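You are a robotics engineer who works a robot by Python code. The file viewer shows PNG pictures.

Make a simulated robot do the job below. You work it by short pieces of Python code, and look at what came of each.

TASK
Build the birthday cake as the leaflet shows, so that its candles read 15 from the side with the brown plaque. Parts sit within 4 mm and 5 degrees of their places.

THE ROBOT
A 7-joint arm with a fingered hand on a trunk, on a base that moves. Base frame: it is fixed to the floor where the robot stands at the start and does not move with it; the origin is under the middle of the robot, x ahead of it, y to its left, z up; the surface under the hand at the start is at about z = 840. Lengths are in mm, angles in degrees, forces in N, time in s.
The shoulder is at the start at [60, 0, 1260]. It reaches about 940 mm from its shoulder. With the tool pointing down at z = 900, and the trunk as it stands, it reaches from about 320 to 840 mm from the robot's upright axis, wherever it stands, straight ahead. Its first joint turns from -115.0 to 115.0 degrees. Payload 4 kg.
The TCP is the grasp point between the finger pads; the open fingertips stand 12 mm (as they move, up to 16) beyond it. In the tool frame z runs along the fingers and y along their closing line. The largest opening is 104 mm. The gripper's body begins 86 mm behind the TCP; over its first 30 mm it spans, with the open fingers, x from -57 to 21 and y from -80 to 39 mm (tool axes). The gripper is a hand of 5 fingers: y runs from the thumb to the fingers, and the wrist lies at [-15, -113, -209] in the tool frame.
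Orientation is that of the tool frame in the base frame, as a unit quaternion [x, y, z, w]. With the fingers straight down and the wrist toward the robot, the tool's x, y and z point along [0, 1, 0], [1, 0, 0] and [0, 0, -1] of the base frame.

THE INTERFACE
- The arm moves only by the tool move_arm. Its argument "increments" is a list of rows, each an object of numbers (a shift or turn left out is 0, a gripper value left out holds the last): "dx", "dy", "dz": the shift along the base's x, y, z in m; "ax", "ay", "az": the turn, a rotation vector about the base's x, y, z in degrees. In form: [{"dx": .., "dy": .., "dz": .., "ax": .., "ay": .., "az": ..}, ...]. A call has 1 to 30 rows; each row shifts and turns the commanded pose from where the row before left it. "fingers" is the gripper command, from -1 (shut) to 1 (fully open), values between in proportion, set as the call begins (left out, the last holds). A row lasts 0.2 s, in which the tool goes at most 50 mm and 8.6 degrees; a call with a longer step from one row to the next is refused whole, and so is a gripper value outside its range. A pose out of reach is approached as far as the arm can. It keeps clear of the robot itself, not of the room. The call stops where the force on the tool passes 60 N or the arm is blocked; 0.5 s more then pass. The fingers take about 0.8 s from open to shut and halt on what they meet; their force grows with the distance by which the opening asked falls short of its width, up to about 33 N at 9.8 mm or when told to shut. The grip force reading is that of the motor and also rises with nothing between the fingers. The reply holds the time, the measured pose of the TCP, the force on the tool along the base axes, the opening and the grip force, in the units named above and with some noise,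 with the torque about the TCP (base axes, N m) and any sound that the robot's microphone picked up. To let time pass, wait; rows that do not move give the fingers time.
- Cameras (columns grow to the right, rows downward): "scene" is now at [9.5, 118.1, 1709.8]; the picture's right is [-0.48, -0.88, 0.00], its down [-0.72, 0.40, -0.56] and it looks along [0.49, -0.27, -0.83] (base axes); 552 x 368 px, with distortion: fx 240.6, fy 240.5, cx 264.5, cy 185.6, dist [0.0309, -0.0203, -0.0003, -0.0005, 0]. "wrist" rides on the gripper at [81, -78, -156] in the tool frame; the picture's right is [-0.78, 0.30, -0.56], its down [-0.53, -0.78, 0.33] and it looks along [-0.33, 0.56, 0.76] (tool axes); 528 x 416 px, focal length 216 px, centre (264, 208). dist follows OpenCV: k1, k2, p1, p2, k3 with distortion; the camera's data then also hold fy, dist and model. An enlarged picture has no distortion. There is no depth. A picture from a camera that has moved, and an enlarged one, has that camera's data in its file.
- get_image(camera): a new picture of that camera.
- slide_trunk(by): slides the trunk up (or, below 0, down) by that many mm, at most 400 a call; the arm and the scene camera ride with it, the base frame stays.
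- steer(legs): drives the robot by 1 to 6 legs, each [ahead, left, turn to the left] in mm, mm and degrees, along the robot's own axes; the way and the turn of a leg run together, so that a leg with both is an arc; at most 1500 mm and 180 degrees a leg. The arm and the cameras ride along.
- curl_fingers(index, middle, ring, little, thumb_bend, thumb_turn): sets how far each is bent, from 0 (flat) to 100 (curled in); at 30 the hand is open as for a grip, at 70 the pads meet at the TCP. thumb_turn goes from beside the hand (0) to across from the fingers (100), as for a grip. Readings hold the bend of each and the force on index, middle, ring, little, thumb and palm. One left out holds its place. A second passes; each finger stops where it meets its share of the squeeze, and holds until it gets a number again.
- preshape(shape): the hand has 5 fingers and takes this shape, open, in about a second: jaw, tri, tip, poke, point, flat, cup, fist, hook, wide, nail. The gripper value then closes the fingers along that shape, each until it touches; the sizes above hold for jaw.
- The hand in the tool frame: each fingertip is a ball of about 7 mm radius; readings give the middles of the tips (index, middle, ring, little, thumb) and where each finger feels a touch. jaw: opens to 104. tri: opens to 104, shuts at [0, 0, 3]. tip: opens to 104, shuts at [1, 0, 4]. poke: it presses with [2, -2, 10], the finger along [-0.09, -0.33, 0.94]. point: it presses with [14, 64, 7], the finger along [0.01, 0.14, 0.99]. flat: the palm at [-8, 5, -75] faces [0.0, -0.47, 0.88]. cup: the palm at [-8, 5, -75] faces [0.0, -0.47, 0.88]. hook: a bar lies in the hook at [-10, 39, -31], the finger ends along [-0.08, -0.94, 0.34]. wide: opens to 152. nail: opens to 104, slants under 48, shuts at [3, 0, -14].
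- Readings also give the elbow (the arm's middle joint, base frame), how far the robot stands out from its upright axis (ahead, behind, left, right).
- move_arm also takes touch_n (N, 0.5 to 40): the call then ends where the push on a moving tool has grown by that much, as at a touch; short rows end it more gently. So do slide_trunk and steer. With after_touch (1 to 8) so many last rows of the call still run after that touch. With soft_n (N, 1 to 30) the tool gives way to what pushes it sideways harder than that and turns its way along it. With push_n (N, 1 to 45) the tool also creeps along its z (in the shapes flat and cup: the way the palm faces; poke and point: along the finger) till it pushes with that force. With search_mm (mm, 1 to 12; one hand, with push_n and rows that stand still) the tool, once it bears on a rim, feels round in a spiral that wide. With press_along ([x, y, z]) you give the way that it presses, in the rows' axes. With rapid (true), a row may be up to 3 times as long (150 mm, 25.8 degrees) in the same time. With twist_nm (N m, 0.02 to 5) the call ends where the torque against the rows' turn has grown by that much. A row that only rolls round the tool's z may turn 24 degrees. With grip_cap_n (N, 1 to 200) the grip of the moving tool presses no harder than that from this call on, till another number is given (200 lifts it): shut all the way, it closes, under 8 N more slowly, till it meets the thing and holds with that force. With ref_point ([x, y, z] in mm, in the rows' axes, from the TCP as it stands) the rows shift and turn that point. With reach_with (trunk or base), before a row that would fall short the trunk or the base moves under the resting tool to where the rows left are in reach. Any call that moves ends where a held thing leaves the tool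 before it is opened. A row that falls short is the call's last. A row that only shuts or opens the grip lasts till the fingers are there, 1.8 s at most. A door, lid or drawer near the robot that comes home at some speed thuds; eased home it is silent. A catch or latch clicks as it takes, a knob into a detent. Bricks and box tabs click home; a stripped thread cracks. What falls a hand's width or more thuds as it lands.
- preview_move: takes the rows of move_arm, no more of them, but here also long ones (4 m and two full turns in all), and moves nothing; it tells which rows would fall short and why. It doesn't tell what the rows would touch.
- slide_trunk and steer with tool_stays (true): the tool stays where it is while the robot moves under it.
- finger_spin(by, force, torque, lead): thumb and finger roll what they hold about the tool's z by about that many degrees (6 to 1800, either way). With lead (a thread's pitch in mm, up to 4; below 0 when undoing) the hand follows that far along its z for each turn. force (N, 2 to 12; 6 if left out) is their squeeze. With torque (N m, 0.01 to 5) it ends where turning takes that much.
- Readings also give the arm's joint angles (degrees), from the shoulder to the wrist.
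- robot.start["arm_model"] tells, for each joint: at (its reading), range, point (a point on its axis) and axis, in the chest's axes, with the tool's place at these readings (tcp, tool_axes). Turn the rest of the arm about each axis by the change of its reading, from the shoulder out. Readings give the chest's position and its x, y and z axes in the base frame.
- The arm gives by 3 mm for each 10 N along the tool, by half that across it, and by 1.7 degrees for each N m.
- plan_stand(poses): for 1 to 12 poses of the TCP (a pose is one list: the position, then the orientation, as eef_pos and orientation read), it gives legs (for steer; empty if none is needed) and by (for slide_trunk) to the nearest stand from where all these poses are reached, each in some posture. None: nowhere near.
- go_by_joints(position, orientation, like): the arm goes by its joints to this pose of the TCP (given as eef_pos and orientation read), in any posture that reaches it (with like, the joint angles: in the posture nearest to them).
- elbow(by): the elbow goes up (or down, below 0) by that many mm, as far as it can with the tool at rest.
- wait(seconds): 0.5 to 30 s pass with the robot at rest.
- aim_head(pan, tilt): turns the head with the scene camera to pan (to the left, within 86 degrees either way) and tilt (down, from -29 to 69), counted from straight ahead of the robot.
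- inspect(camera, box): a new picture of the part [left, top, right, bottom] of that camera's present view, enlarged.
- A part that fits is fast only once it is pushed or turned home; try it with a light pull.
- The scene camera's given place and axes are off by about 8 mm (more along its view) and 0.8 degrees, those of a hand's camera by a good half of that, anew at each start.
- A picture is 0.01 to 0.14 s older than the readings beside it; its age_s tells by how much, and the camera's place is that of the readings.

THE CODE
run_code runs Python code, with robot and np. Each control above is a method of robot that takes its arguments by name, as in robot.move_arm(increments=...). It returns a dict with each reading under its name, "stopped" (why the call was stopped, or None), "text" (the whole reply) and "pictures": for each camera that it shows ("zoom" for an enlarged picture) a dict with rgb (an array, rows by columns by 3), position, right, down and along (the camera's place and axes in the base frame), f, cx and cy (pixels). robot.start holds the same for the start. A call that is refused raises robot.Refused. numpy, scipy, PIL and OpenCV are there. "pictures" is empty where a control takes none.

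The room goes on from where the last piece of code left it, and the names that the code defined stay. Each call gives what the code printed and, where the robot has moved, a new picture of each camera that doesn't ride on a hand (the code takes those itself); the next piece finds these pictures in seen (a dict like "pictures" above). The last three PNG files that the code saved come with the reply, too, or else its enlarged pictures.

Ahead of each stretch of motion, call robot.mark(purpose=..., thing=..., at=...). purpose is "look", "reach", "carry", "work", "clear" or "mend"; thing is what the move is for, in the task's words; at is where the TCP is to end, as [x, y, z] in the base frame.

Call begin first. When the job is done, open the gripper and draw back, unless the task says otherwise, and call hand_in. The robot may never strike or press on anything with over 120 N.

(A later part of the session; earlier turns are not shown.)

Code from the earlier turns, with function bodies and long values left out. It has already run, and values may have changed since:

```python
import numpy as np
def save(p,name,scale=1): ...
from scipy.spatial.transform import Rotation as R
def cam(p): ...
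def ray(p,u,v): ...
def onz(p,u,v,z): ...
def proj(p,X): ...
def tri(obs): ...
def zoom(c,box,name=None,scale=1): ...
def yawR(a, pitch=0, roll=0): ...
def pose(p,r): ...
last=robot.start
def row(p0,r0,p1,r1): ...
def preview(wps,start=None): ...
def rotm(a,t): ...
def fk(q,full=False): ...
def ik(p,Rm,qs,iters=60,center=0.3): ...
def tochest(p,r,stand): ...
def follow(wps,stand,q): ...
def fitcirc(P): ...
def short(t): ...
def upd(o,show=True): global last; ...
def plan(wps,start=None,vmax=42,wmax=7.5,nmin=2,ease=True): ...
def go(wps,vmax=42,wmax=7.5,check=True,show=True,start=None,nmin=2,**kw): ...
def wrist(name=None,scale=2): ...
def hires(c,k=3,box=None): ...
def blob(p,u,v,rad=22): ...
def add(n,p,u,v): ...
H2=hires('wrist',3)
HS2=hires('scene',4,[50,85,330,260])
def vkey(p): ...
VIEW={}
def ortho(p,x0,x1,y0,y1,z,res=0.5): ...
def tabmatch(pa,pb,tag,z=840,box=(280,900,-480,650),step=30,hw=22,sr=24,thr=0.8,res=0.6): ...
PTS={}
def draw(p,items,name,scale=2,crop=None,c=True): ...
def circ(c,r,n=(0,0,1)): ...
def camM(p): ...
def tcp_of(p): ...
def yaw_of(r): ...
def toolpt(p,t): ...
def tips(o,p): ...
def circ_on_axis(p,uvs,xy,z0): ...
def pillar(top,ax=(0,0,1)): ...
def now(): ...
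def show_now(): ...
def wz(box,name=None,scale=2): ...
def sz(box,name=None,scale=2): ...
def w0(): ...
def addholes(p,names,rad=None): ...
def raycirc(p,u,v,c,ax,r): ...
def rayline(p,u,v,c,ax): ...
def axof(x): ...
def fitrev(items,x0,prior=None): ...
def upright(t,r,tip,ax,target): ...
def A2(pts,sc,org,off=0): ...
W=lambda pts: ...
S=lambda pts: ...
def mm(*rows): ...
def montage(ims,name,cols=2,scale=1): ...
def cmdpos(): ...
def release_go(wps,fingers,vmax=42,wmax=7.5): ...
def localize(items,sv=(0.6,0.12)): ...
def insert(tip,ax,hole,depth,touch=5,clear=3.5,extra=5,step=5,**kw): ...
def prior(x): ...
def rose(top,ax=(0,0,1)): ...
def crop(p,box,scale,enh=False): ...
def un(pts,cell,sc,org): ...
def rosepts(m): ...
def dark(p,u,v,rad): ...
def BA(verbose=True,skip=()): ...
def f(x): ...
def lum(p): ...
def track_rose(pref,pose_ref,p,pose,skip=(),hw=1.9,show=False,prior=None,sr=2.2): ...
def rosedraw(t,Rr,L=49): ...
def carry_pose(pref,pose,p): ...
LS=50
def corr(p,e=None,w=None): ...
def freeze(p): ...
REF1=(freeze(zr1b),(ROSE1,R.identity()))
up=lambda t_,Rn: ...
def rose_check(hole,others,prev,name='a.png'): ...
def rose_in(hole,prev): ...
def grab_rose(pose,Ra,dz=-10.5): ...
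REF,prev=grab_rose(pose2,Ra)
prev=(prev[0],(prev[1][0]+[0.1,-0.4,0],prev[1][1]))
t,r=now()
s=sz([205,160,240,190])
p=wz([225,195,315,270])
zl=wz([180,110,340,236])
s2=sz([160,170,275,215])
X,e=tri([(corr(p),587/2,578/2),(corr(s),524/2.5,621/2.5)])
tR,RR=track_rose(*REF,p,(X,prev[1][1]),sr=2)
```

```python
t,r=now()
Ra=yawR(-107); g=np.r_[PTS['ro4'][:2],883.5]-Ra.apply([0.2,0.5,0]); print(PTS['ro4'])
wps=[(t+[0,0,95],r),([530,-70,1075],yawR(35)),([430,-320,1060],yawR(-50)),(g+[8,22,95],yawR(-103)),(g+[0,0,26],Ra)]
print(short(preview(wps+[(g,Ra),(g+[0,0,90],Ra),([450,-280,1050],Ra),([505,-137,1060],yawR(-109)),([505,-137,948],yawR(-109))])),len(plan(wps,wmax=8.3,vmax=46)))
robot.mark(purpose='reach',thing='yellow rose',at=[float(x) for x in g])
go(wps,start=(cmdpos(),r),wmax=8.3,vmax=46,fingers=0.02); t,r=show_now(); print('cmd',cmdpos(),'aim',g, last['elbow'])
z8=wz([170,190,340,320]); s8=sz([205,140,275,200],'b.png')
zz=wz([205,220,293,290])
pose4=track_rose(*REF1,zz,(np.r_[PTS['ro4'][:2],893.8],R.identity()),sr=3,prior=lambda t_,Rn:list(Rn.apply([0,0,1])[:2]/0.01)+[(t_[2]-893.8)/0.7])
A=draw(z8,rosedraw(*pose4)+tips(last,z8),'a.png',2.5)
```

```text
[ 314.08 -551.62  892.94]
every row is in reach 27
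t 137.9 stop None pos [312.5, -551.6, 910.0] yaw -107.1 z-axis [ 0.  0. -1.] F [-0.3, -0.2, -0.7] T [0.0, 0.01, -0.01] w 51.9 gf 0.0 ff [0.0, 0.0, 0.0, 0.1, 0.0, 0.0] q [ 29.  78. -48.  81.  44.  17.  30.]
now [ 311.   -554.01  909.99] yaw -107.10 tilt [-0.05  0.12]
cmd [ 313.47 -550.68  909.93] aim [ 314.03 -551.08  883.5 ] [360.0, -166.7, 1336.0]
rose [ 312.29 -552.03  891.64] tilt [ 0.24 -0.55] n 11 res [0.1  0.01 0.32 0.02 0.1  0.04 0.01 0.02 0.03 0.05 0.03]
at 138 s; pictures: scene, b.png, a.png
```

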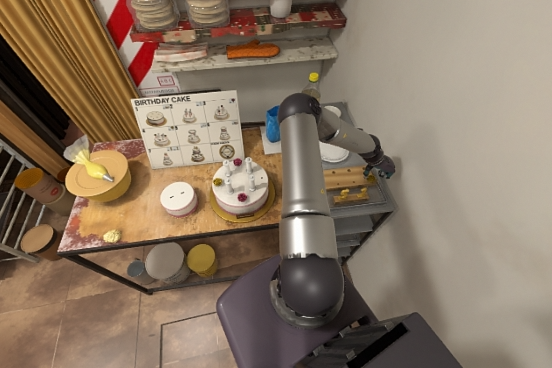

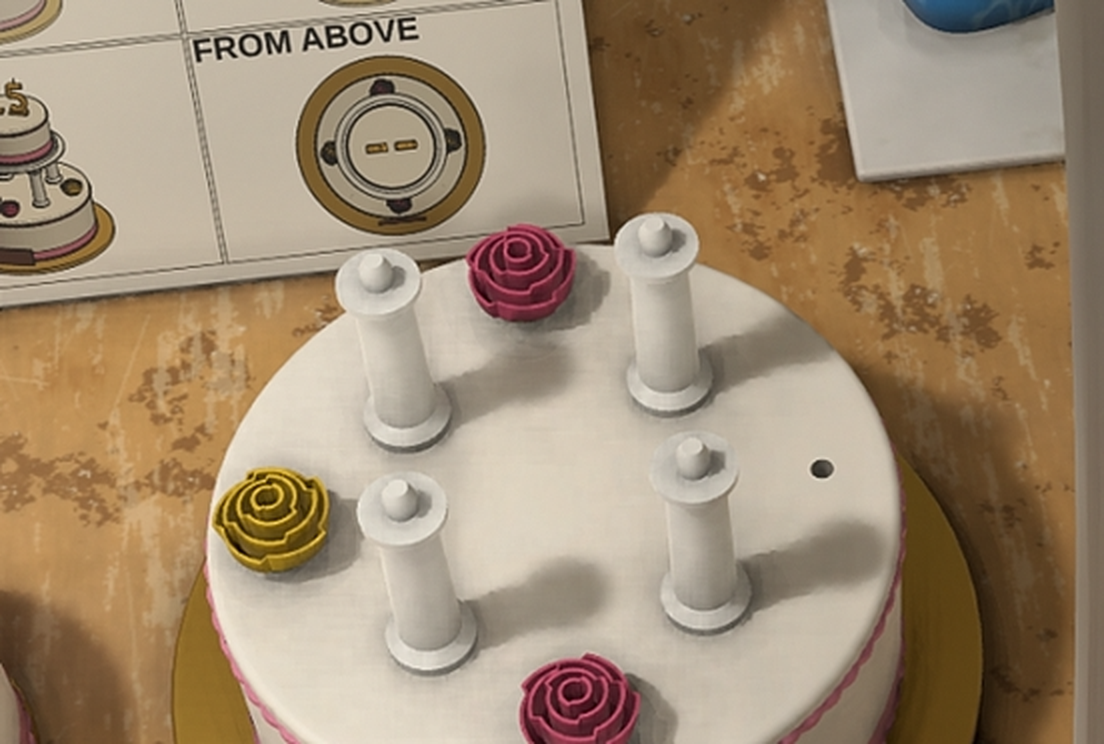

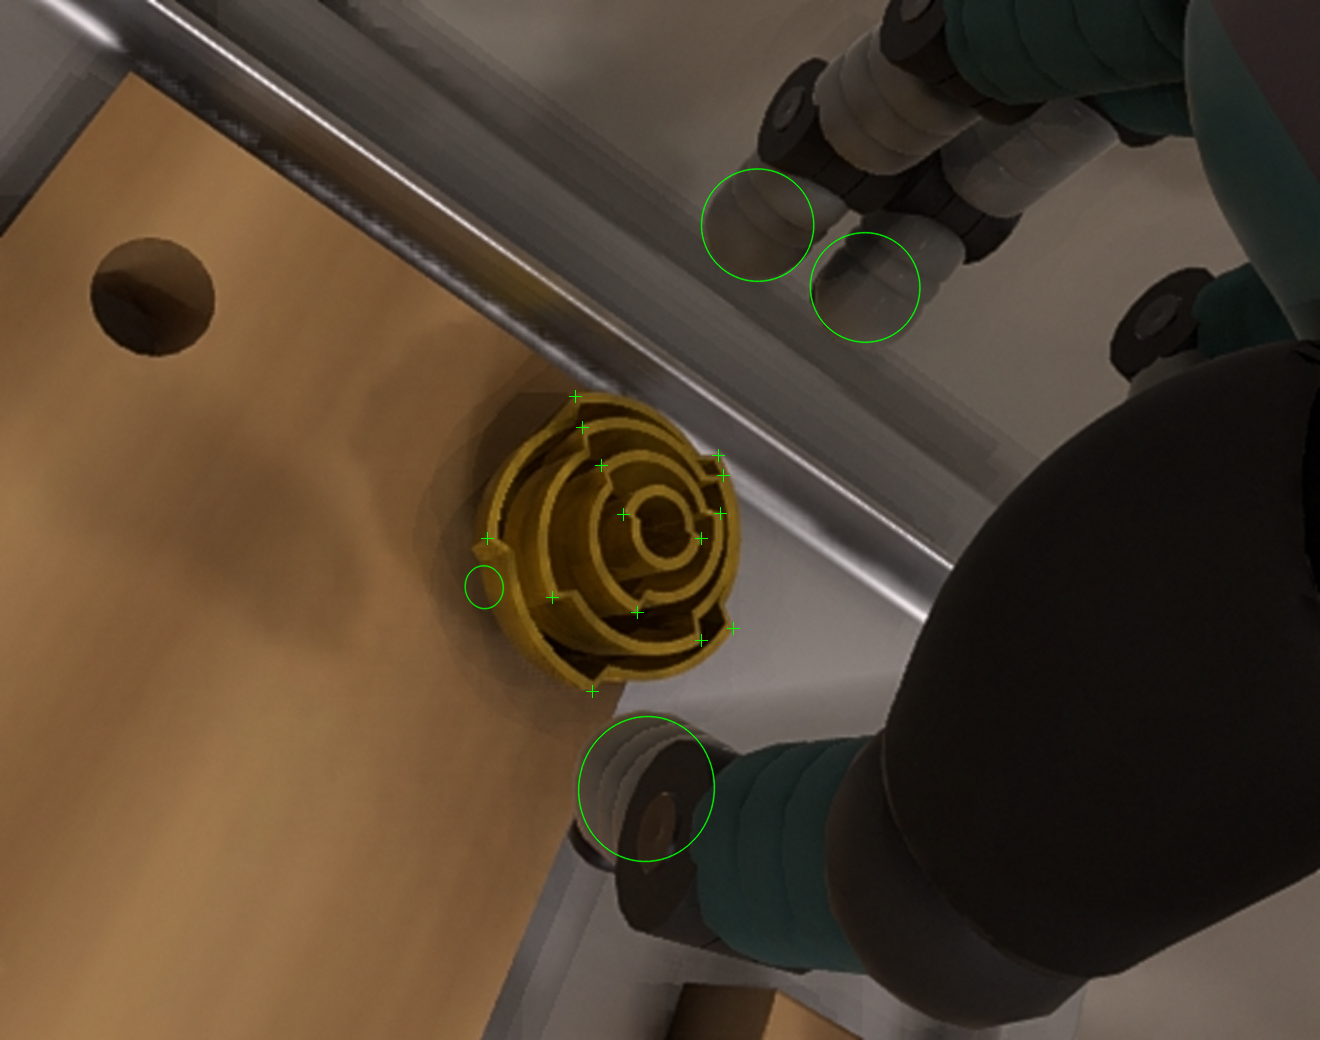

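```python
g=np.array([313.7,-551.6,893.2-8.3])-Ra.apply([0.2,0.5,0])
t,r=now(); go([(g,Ra)],vmax=14,start=(0.25*t+0.75*cmdpos(),r)); show_now()
pb=freeze(wz([225,205,313,275])); poseb=track_rose(*REF1,pb,pose4,sr=3,prior=lambda t_,Rn:list(Rn.apply([0,0,1])[:2]/0.01)+[(t_[2]-893.2)/0.7])
t,r=now(); print('rose in tool',r.inv().apply(poseb[0]-t))
draw(pb,rosedraw(*poseb)+tips(last,pb),'a.png',2);
```

```text
t 139.3 stop None pos [313.9, -550.4, 884.5] yaw -107.0 z-axis [-0.    0.01 -1.  ] F [0.2, 0.9, -0.2] T [-0.04, -0.02, 0.0] w 51.9 gf 0.0 ff [0.0, 0.0, 0.0, 0.0, 0.0, 0.1] q [ 29.  81. -47.  79.  44.  16.  32.]
now [ 312.52 -552.81  885.07] yaw -107.05 tilt [-0.17  0.26]
rose [ 311.82 -551.42  892.02] tilt [ 0.41 -0.15] n 7 res [0.02 0.05 0.07 0.02 0.02 0.05 0.04]
rose in tool [-1.11 -1.14 -6.93]
at 139 s; pictures: scene, a.png
```

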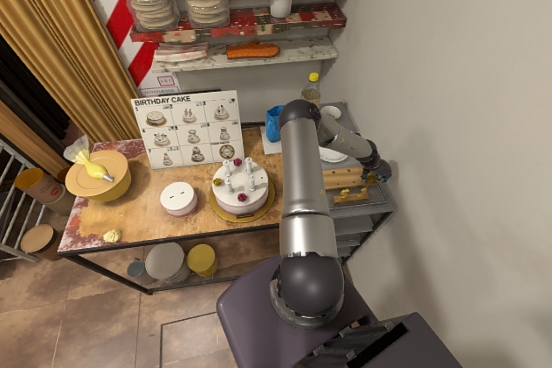

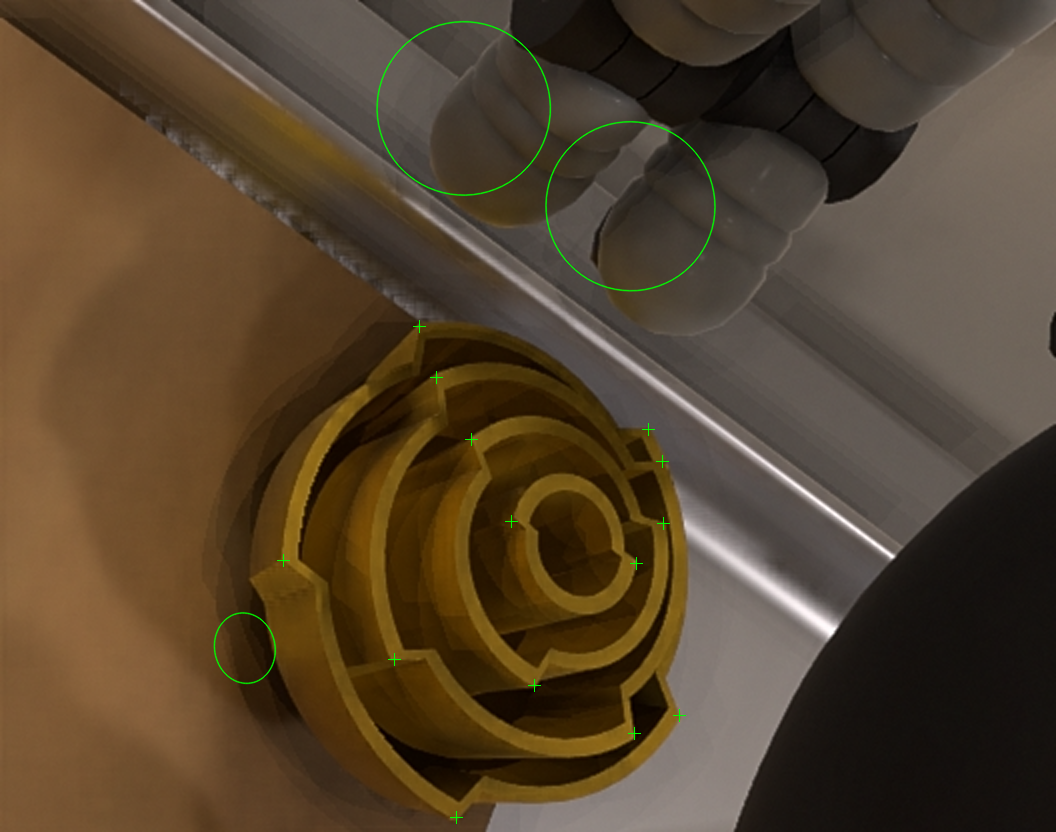

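```python
d=r.apply([-1.0,-1.2,1.3])
upd(robot.move_arm(increments=mm(tuple(d),*[(0,0,0)]*6),fingers=-0.6,grip_cap_n=9)); t,r=show_now(); print(last['fingertips'])
pc=freeze(wz([225,205,313,275])); posec=track_rose(pb,poseb,pc,poseb,sr=3); print('rose in tool',r.inv().apply(posec[0]-t))
REF=(pb,poseb); prev=(pc,posec)
assert min(last['finger forces'][0],last['finger forces'][1],last['finger forces'][4])>1.5
tipT=r.inv().apply(prev[1][0]-LS*prev[1][1].apply([0,0,1])-t); print(tipT)
Rb=yawR(-109); h=PTS['rR']+[0,0,11]-Rb.apply(tipT)
robot.mark(purpose='carry',thing='yellow rose',at=[float(h[0]),float(h[1]),950.])
wps=[(t+[0,0,55],r),(t+[25,45,125],r),(h+[-22,-55,72],Rb),(h+[0,-2,45],Rb),(h,Rb)]
go(wps,start=(cmdpos(),r))
t,r=show_now(); print('cmd',cmdpos(),h)
wrist('b.png',2);
```

```text
t 141.0 stop None pos [314.2, -550.6, 885.0] yaw -107.0 z-axis [-0.    0.01 -1.  ] F [0.6, 0.5, -0.4] T [0.01, 0.0, -0.02] w 27.3 gf 9.5 ff [4.9, 3.7, 0.0, 0.0, 8.4, 0.0] q [ 29.  81. -47.  79.  44.  16.  32.]
    touch [[8.8, 15.2, 2.7], [-6.9, 14.4, 2.1], None, None, [1.3, -16.5, 2.1]]
now [ 312.93 -551.36  884.75] yaw -107.06 tilt [-0.13  0.31]
[[8.3, 20.3, 4.1], [-8.7, 18.9, 3.9], [-24.0, -7.6, -63.3], [-35.9, -7.7, -69.8], [-0.1, -22.6, 2.7]]
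rose [ 312.42 -552.1   893.36] tilt [ 1.08 -0.83] n 11 res [0.04 0.03 0.03 0.06 0.03 0.01 0.26 0.01 0.05 0.02 0.04]
rose in tool [-0.3   0.82 -8.61]
[-1.23  0.62 41.38]
t 145.6 stop None pos [506.1, -138.3, 987.6] yaw -109.0 z-axis [-0. -0. -1.] F [-0.2, 0.0, 0.0] T [0.01, 0.02, 0.05] w 27.6 gf 9.2 ff [4.8, 3.5, 0.1, 0.1, 8.2, 0.0] q [-40.  78. -67.  95.  39.  53.  79.]
    touch [[8.5, 14.8, 3.6], [-7.1, 14.1, 2.8], None, None, [1.3, -16.9, 2.5]]
now [ 502.45 -139.16  985.77] yaw -109.06 tilt [-0.27  0.  ]
cmd [ 505.09 -138.3   986.04] [ 505.25 -138.55  986.18]
at 146 s; pictures: scene, b.png
```

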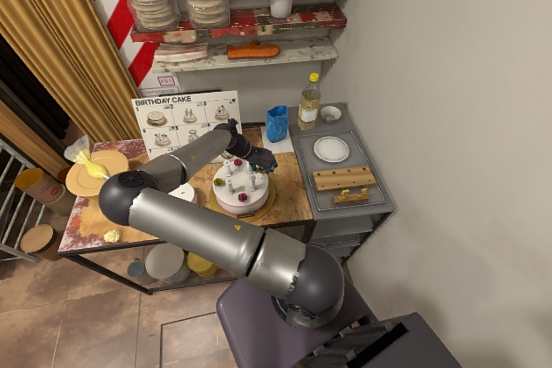

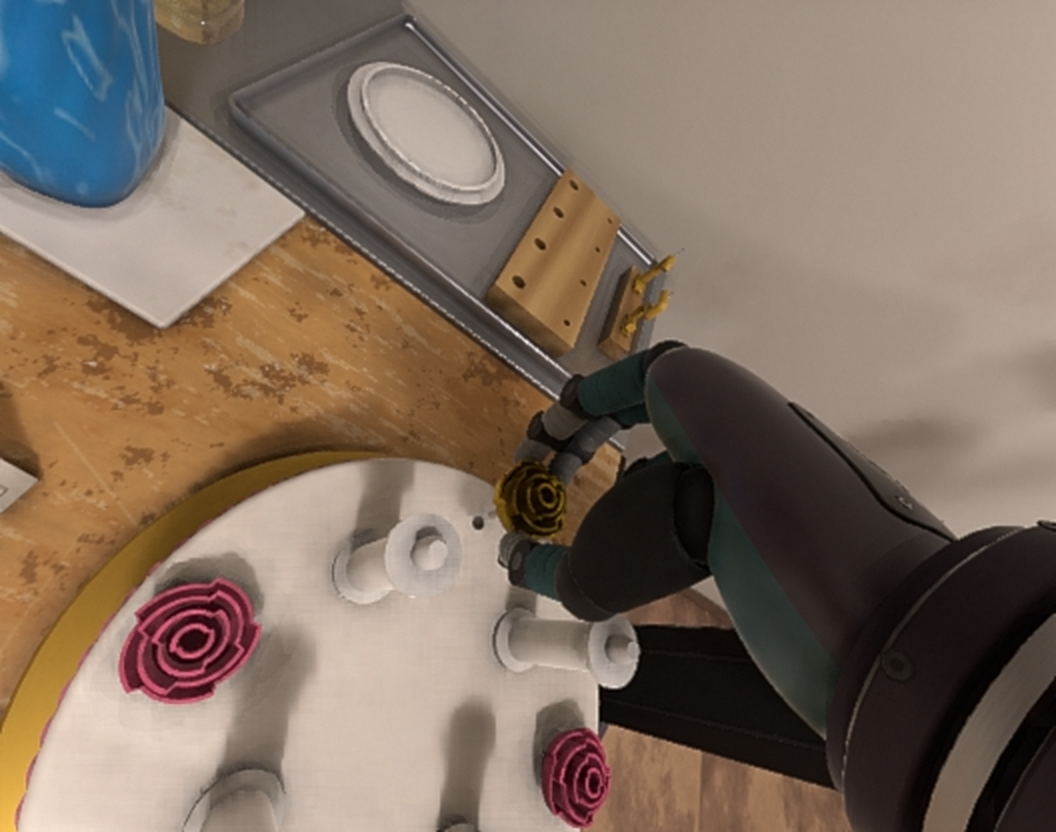

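```python
print(last['elbow'])
HRr=hires('wrist',3,[0,0,350,416]); p=wz([210,205,310,290]); addholes(p,['rR'])
tabmatch(HS2,HRr,'sRr',step=20); tabmatch(H2,HRr,'2Rr',step=20)
for n in ('k1','k2','k3'):
    uv=proj(corr(HRr),PTS[n])[0]; print(n,uv)
BA(False); print(VIEW[vkey(HRr)])
tR,RR=track_rose(*REF,p,carry_pose(prev[0],prev[1],p),sr=3); ax=RR.apply([0,0,1]); print('tip-hole',tR-ax*LS-PTS['rR'])
draw(p,rosedraw(tR,RR,48)+[(circ(PTS['rR'],3.5),(255,0,0))],'a.png',4,[120,100,420,350]); prev=(freeze(p),(tR,RR))
s=sz([240,150,280,185]); draw(s,rosedraw(tR,RR,50)+[(circ(PTS['rR'],3.5),(255,0,0))],'b.png',2);
```

```text
[322.0, 220.2, 1334.9]
rR [-0.91  1.71]; 
sRr 60 [-0.39  2.35]
2Rr 45 [-0.77  2.94]
k1 [776.83 418.9 ]
k2 [809.06 362.08]
k3 [836.31 314.35]
wrist [-3.89 -2.57 -2.23  0.14  0.    0.28] +- [0.37 0.33 0.65 0.05 0.05 0.05]
scene [ 2.55  2.97  2.25 -0.27 -0.64  0.05] +- [0.87 0.83 0.95 0.04 0.05 0.05]
rack,table,cake z [867.99 839.12 934.1 ] [0.84 0.81 0.77] median res 0.04 known [0.98 0.52 0.59 1.27]
[-0.17 -1.   -0.45  0.12 -0.04  0.02]
rose [ 503.6  -140.94  995.68] tilt [ 1.2  -0.61] n 12 res [0.03 0.11 0.06 0.04 0.07 0.02 0.04 0.11 0.04 0.07 0.04 0.02]
tip-hole [-1.3  -2.   11.59]
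at 146 s; pictures: a.png, b.png
```

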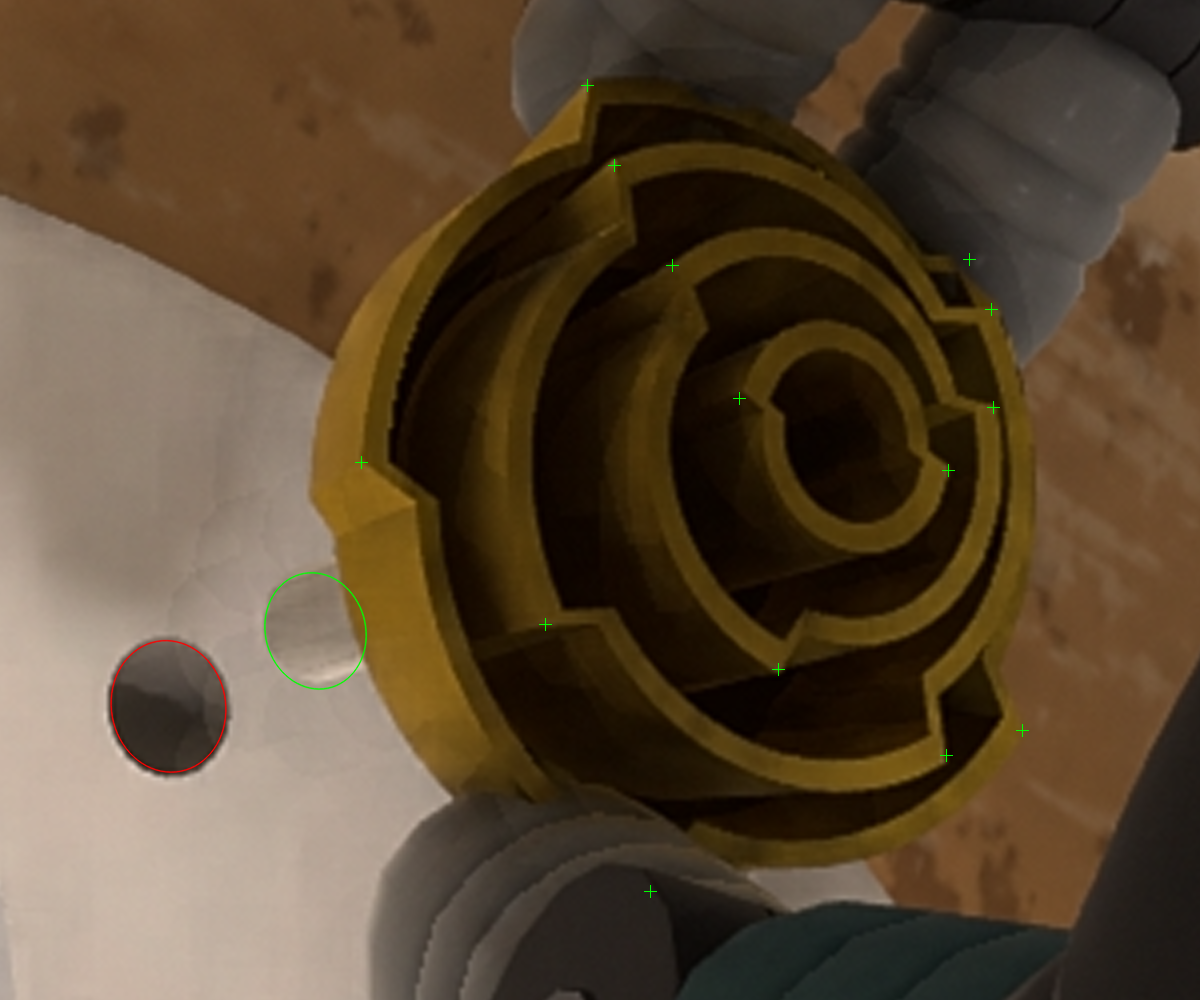

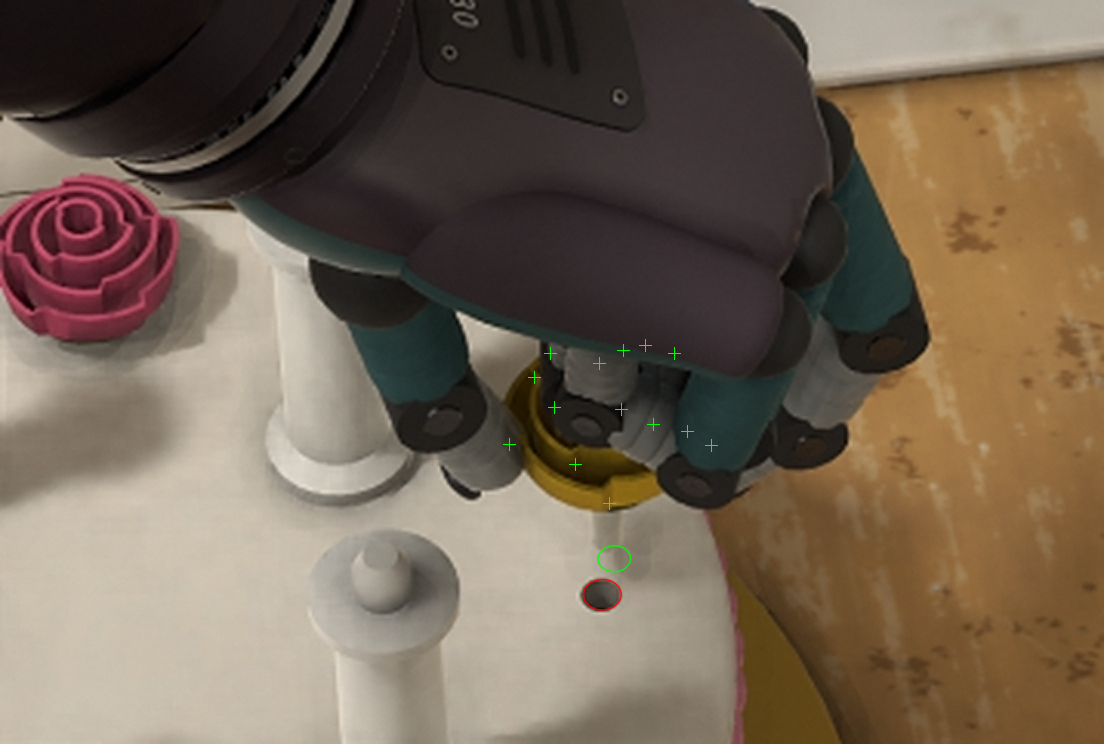

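```python
s2=sz([205,140,275,200]); s=sz([250,165,278,188]); localize([(s,'rR')],sv=(0.6,0.04))
im=draw(s,rosedraw(tR,RR,50)+[(circ(PTS['rR'],3.5),(255,0,0))],None,5,[150,60,350,280])
B=crop(s,[150,60,350,280],5,(20,99.7)); montage([im,B],'a.png'); print(cam(s),im.shape)
```

```text
view [ 0.04 -0.01  0.    0.    0.    0.  ] before [0.09] after [0.]
{'position': array([  10.5,  117.4, 1712.7]), 'right': array([-0.48, -0.88,  0.  ]), 'down': array([-0.72,  0.4 , -0.56]), 'along': array([ 0.49, -0.27, -0.83]), 'f': 3550.1, 'cx': 283.6, 'cy': 320.2, 'age_s': 0.024, 'kind': 'scene'} (1100, 1000, 3)
at 146 s; pictures: a.png
```

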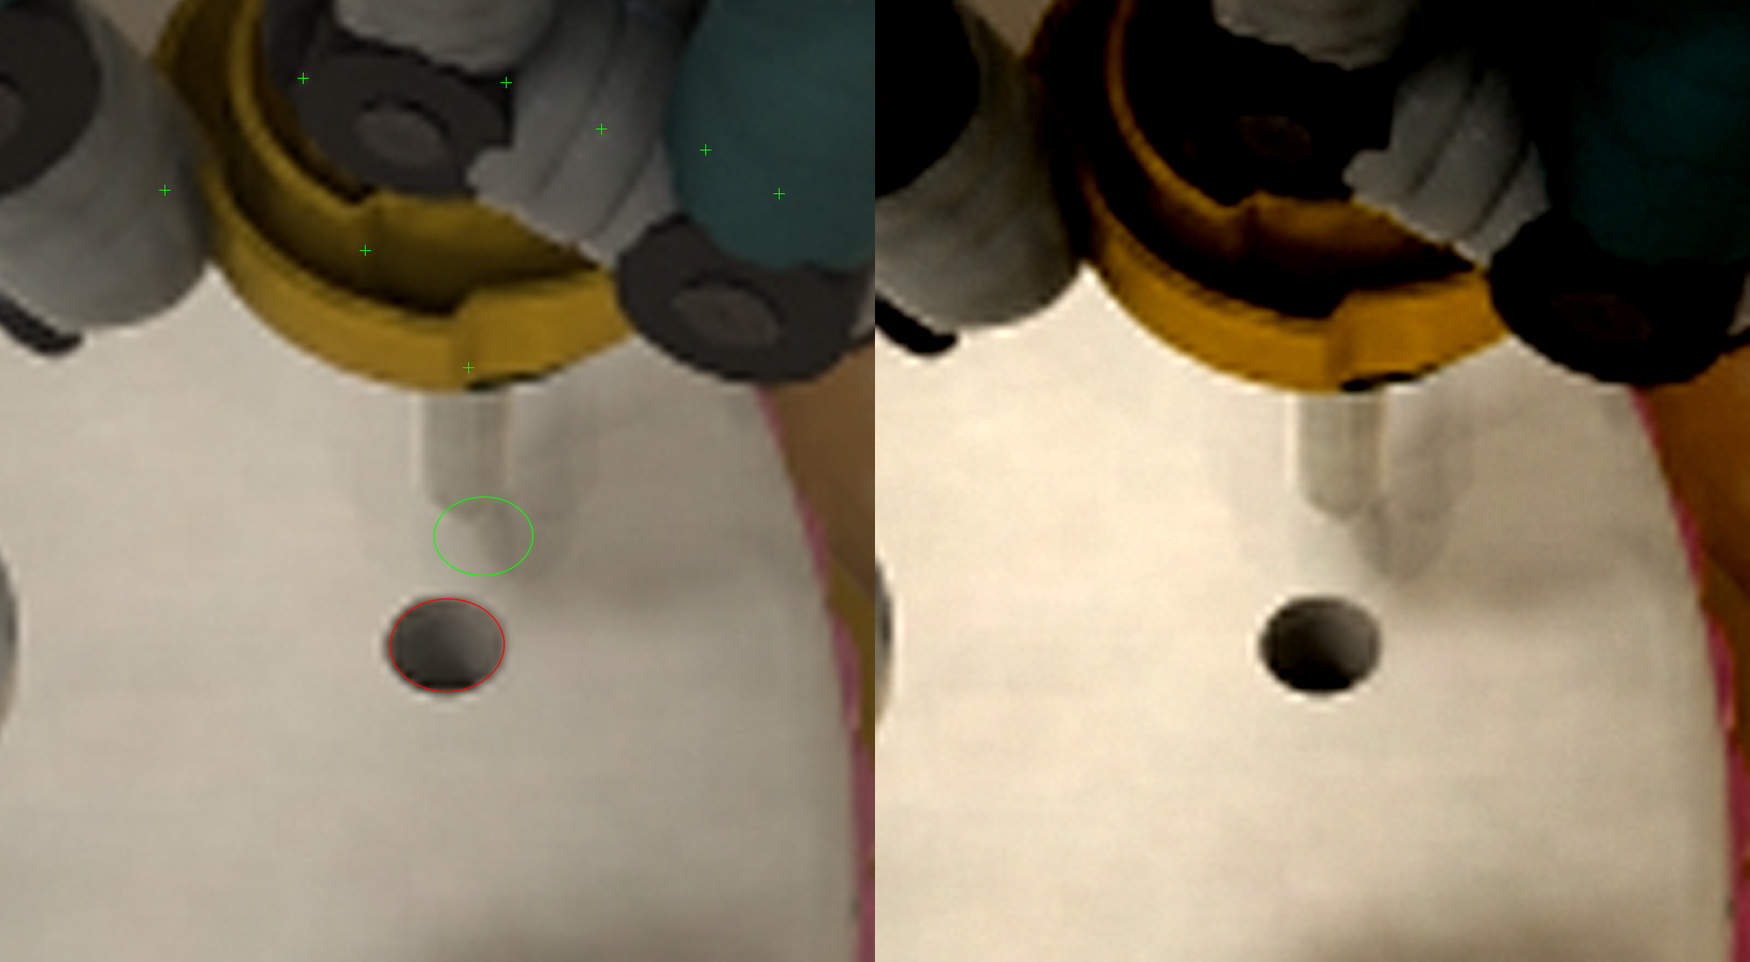

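```python
dray=prev[0]['position']-(tR-ax*LS); dray/=dray[2]; tip=tR-ax*LS+2.2*dray; print(tip-PTS['rR'])
t,r=now(); tn,rn=upright(t,r,tip,ax,PTS['rR']+[0,0,2.5])
go([(tn,rn)],vmax=5,wmax=1); show_now()
p=wz([210,205,310,290]); Hq=hires('wrist',3,[60,60,330,240])
tabmatch(HS2,Hq,'sRq',step=20); BA(False)
tR,RR=track_rose(*REF,p,carry_pose(prev[0],prev[1],p),sr=3); ax=RR.apply([0,0,1]); 
dray=corr(p)['position']-(tR-ax*LS); dray/=dray[2]; tR=tR+2.2*dray; print('tip-hole',tR-ax*LS-PTS['rR']); prev=(freeze(p),(tR,RR))
s=sz([250,165,278,188])
A=draw(p,rosedraw(tR,RR,48)+[(circ(PTS['rR'],3.5),(255,0,0))],None,5,[130,180,300,330])
B=draw(s,[(circ(tR-ax*48,2.6,ax),),(circ(tR-ax*50,1.5,ax),),(circ(PTS['rR'],3.5),(255,0,0))]+rosedraw(tR,RR)[:-1],None,5,[170,110,340,260]); montage([A,B],'a.png')
```

```text
[-0.09 -1.48 13.79]
t 147.1 stop None pos [503.3, -136.1, 976.2] yaw -109.0 z-axis [ 0.02 -0.01 -1.  ] F [-0.7, -0.2, -0.6] T [0.01, -0.02, -0.03] w 27.5 gf 9.0 ff [5.0, 3.3, 0.1, 0.0, 8.1, 0.0] q [-41.  79. -66.  96.  40.  50.  81.]
    touch [[8.5, 14.9, 2.6], [-6.8, 13.5, 2.9], None, None, [0.7, -15.8, 2.1]]
now [ 502.18 -140.02  974.45] yaw -109.00 tilt [ 1.27 -0.78]
sRq 51 [ 0.74 -1.47]
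wrist [-3.85 -2.43 -2.14  0.13  0.01  0.29] +- [0.38 0.34 0.65 0.05 0.04 0.05]
scene [ 2.51  2.97  2.32 -0.28 -0.62  0.06] +- [0.87 0.83 0.96 0.04 0.05 0.05]
rack,table,cake z [867.92 839.03 934.02] [0.84 0.8  0.78] median res 0.04 known [1.01 0.46 0.78 1.46]
rose [ 502.12 -139.42  983.83] tilt [-0.44 -0.07] n 12 res [0.05 0.1  0.06 0.03 0.06 0.02 0.07 0.11 0.04 0.06 0.05 0.02]
tip-hole [-0.09 -0.26  2.  ]
at 147 s; pictures: scene, a.png
```

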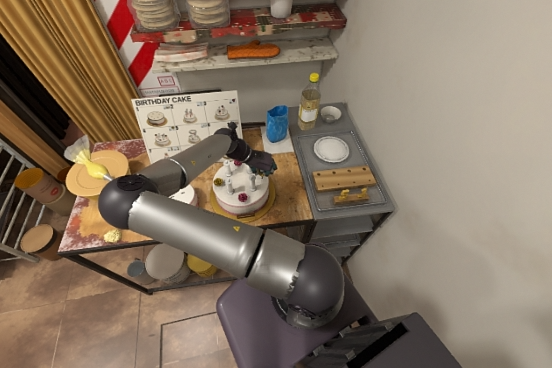

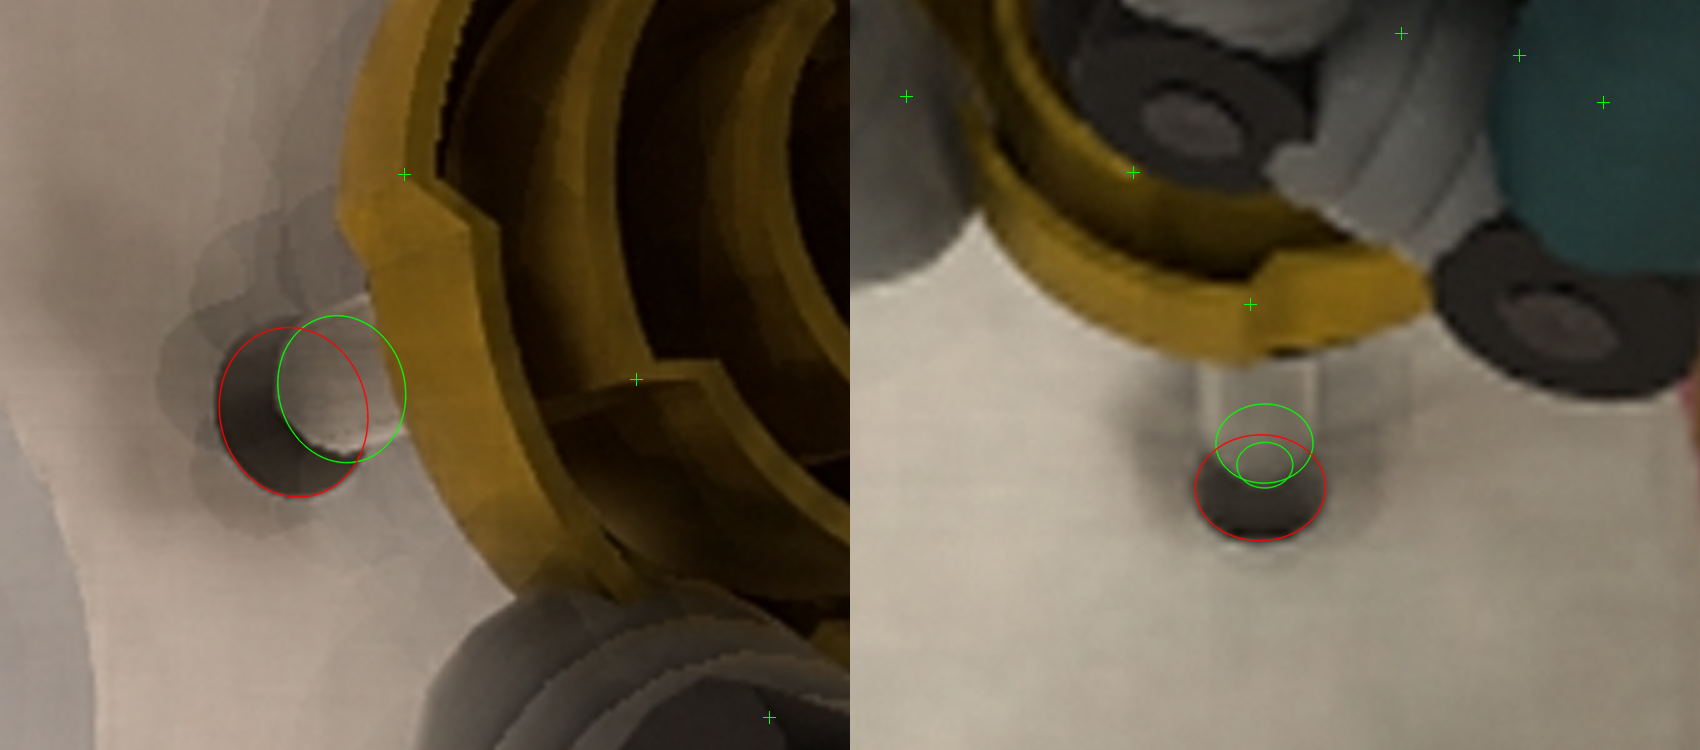

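```python
rose_in('rR',prev); s=sz([245,160,285,195],'b.png',2)
```

```text
t 149.9 stop stopped in row 11: the force on the tool changed by as much as was asked; the commanded pose now lies on the row's line, as far along as the tool got pos [505.4, -136.6, 950.3] yaw -109.0 z-axis [ 0.02 -0.01 -1.  ] F [-2.1, -0.5, 1.6] T [0.03, 0.01, 0.01] w 26.8 gf 9.1 ff [5.1, 4.0, 0.0, 0.1, 8.2, 0.0] q [-40.  82. -65.  95.  42.  50.  81.]
    touch [[7.9, 14.5, 3.5], [-6.3, 14.4, 2.5], None, None, [0.1, -17.4, 1.8]]
now [ 504.14 -138.16  948.79] yaw -108.97 tilt [ 1.32 -0.71]
rose [ 504.17 -138.67  958.27] tilt [ 0.39 -0.16] n 7 res [0.02 0.08 0.03 0.06 0.35 0.05 0.07]
top over hole [ 0.43 -0.11 24.25]
at 150 s; pictures: scene, a.png, b.png
```

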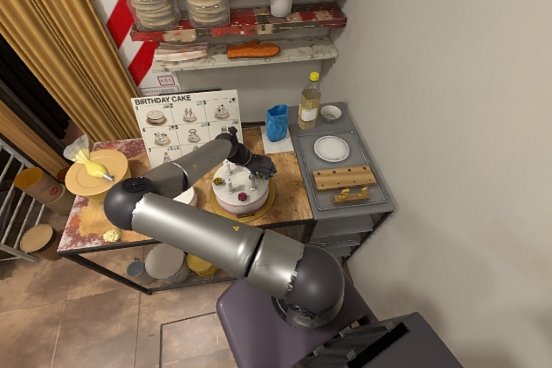

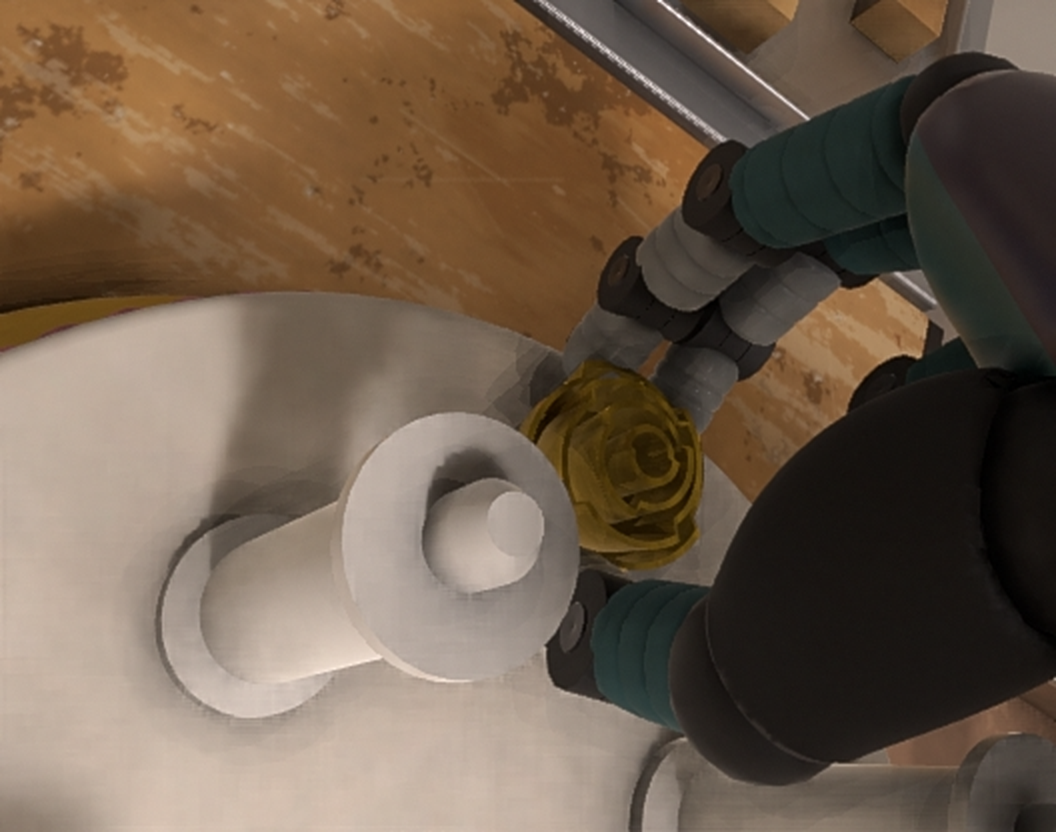

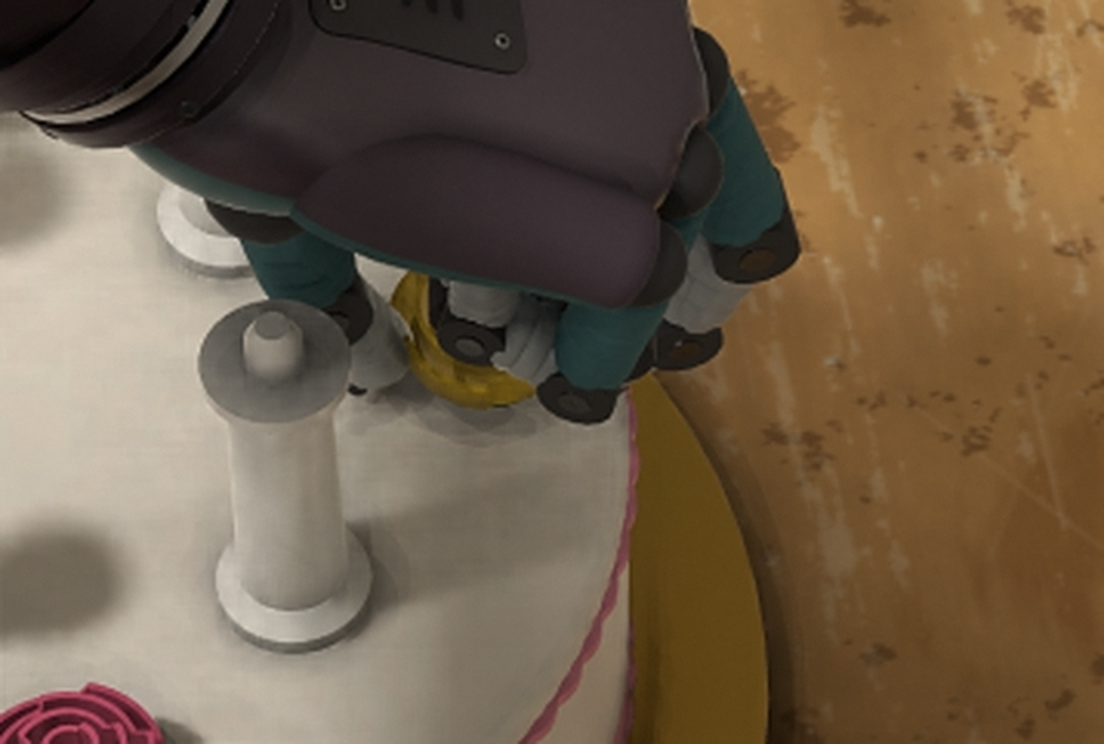

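```python
HT=hires('wrist',4,[120,0,350,200]); zpl4=wz([180,25,280,104],'b.png',2.5)
sp=sz([305,130,360,168],'c.png',2.5); save(HT,'a.png')
```

```text
at 150 s; pictures: b.png, c.png, a.png
```

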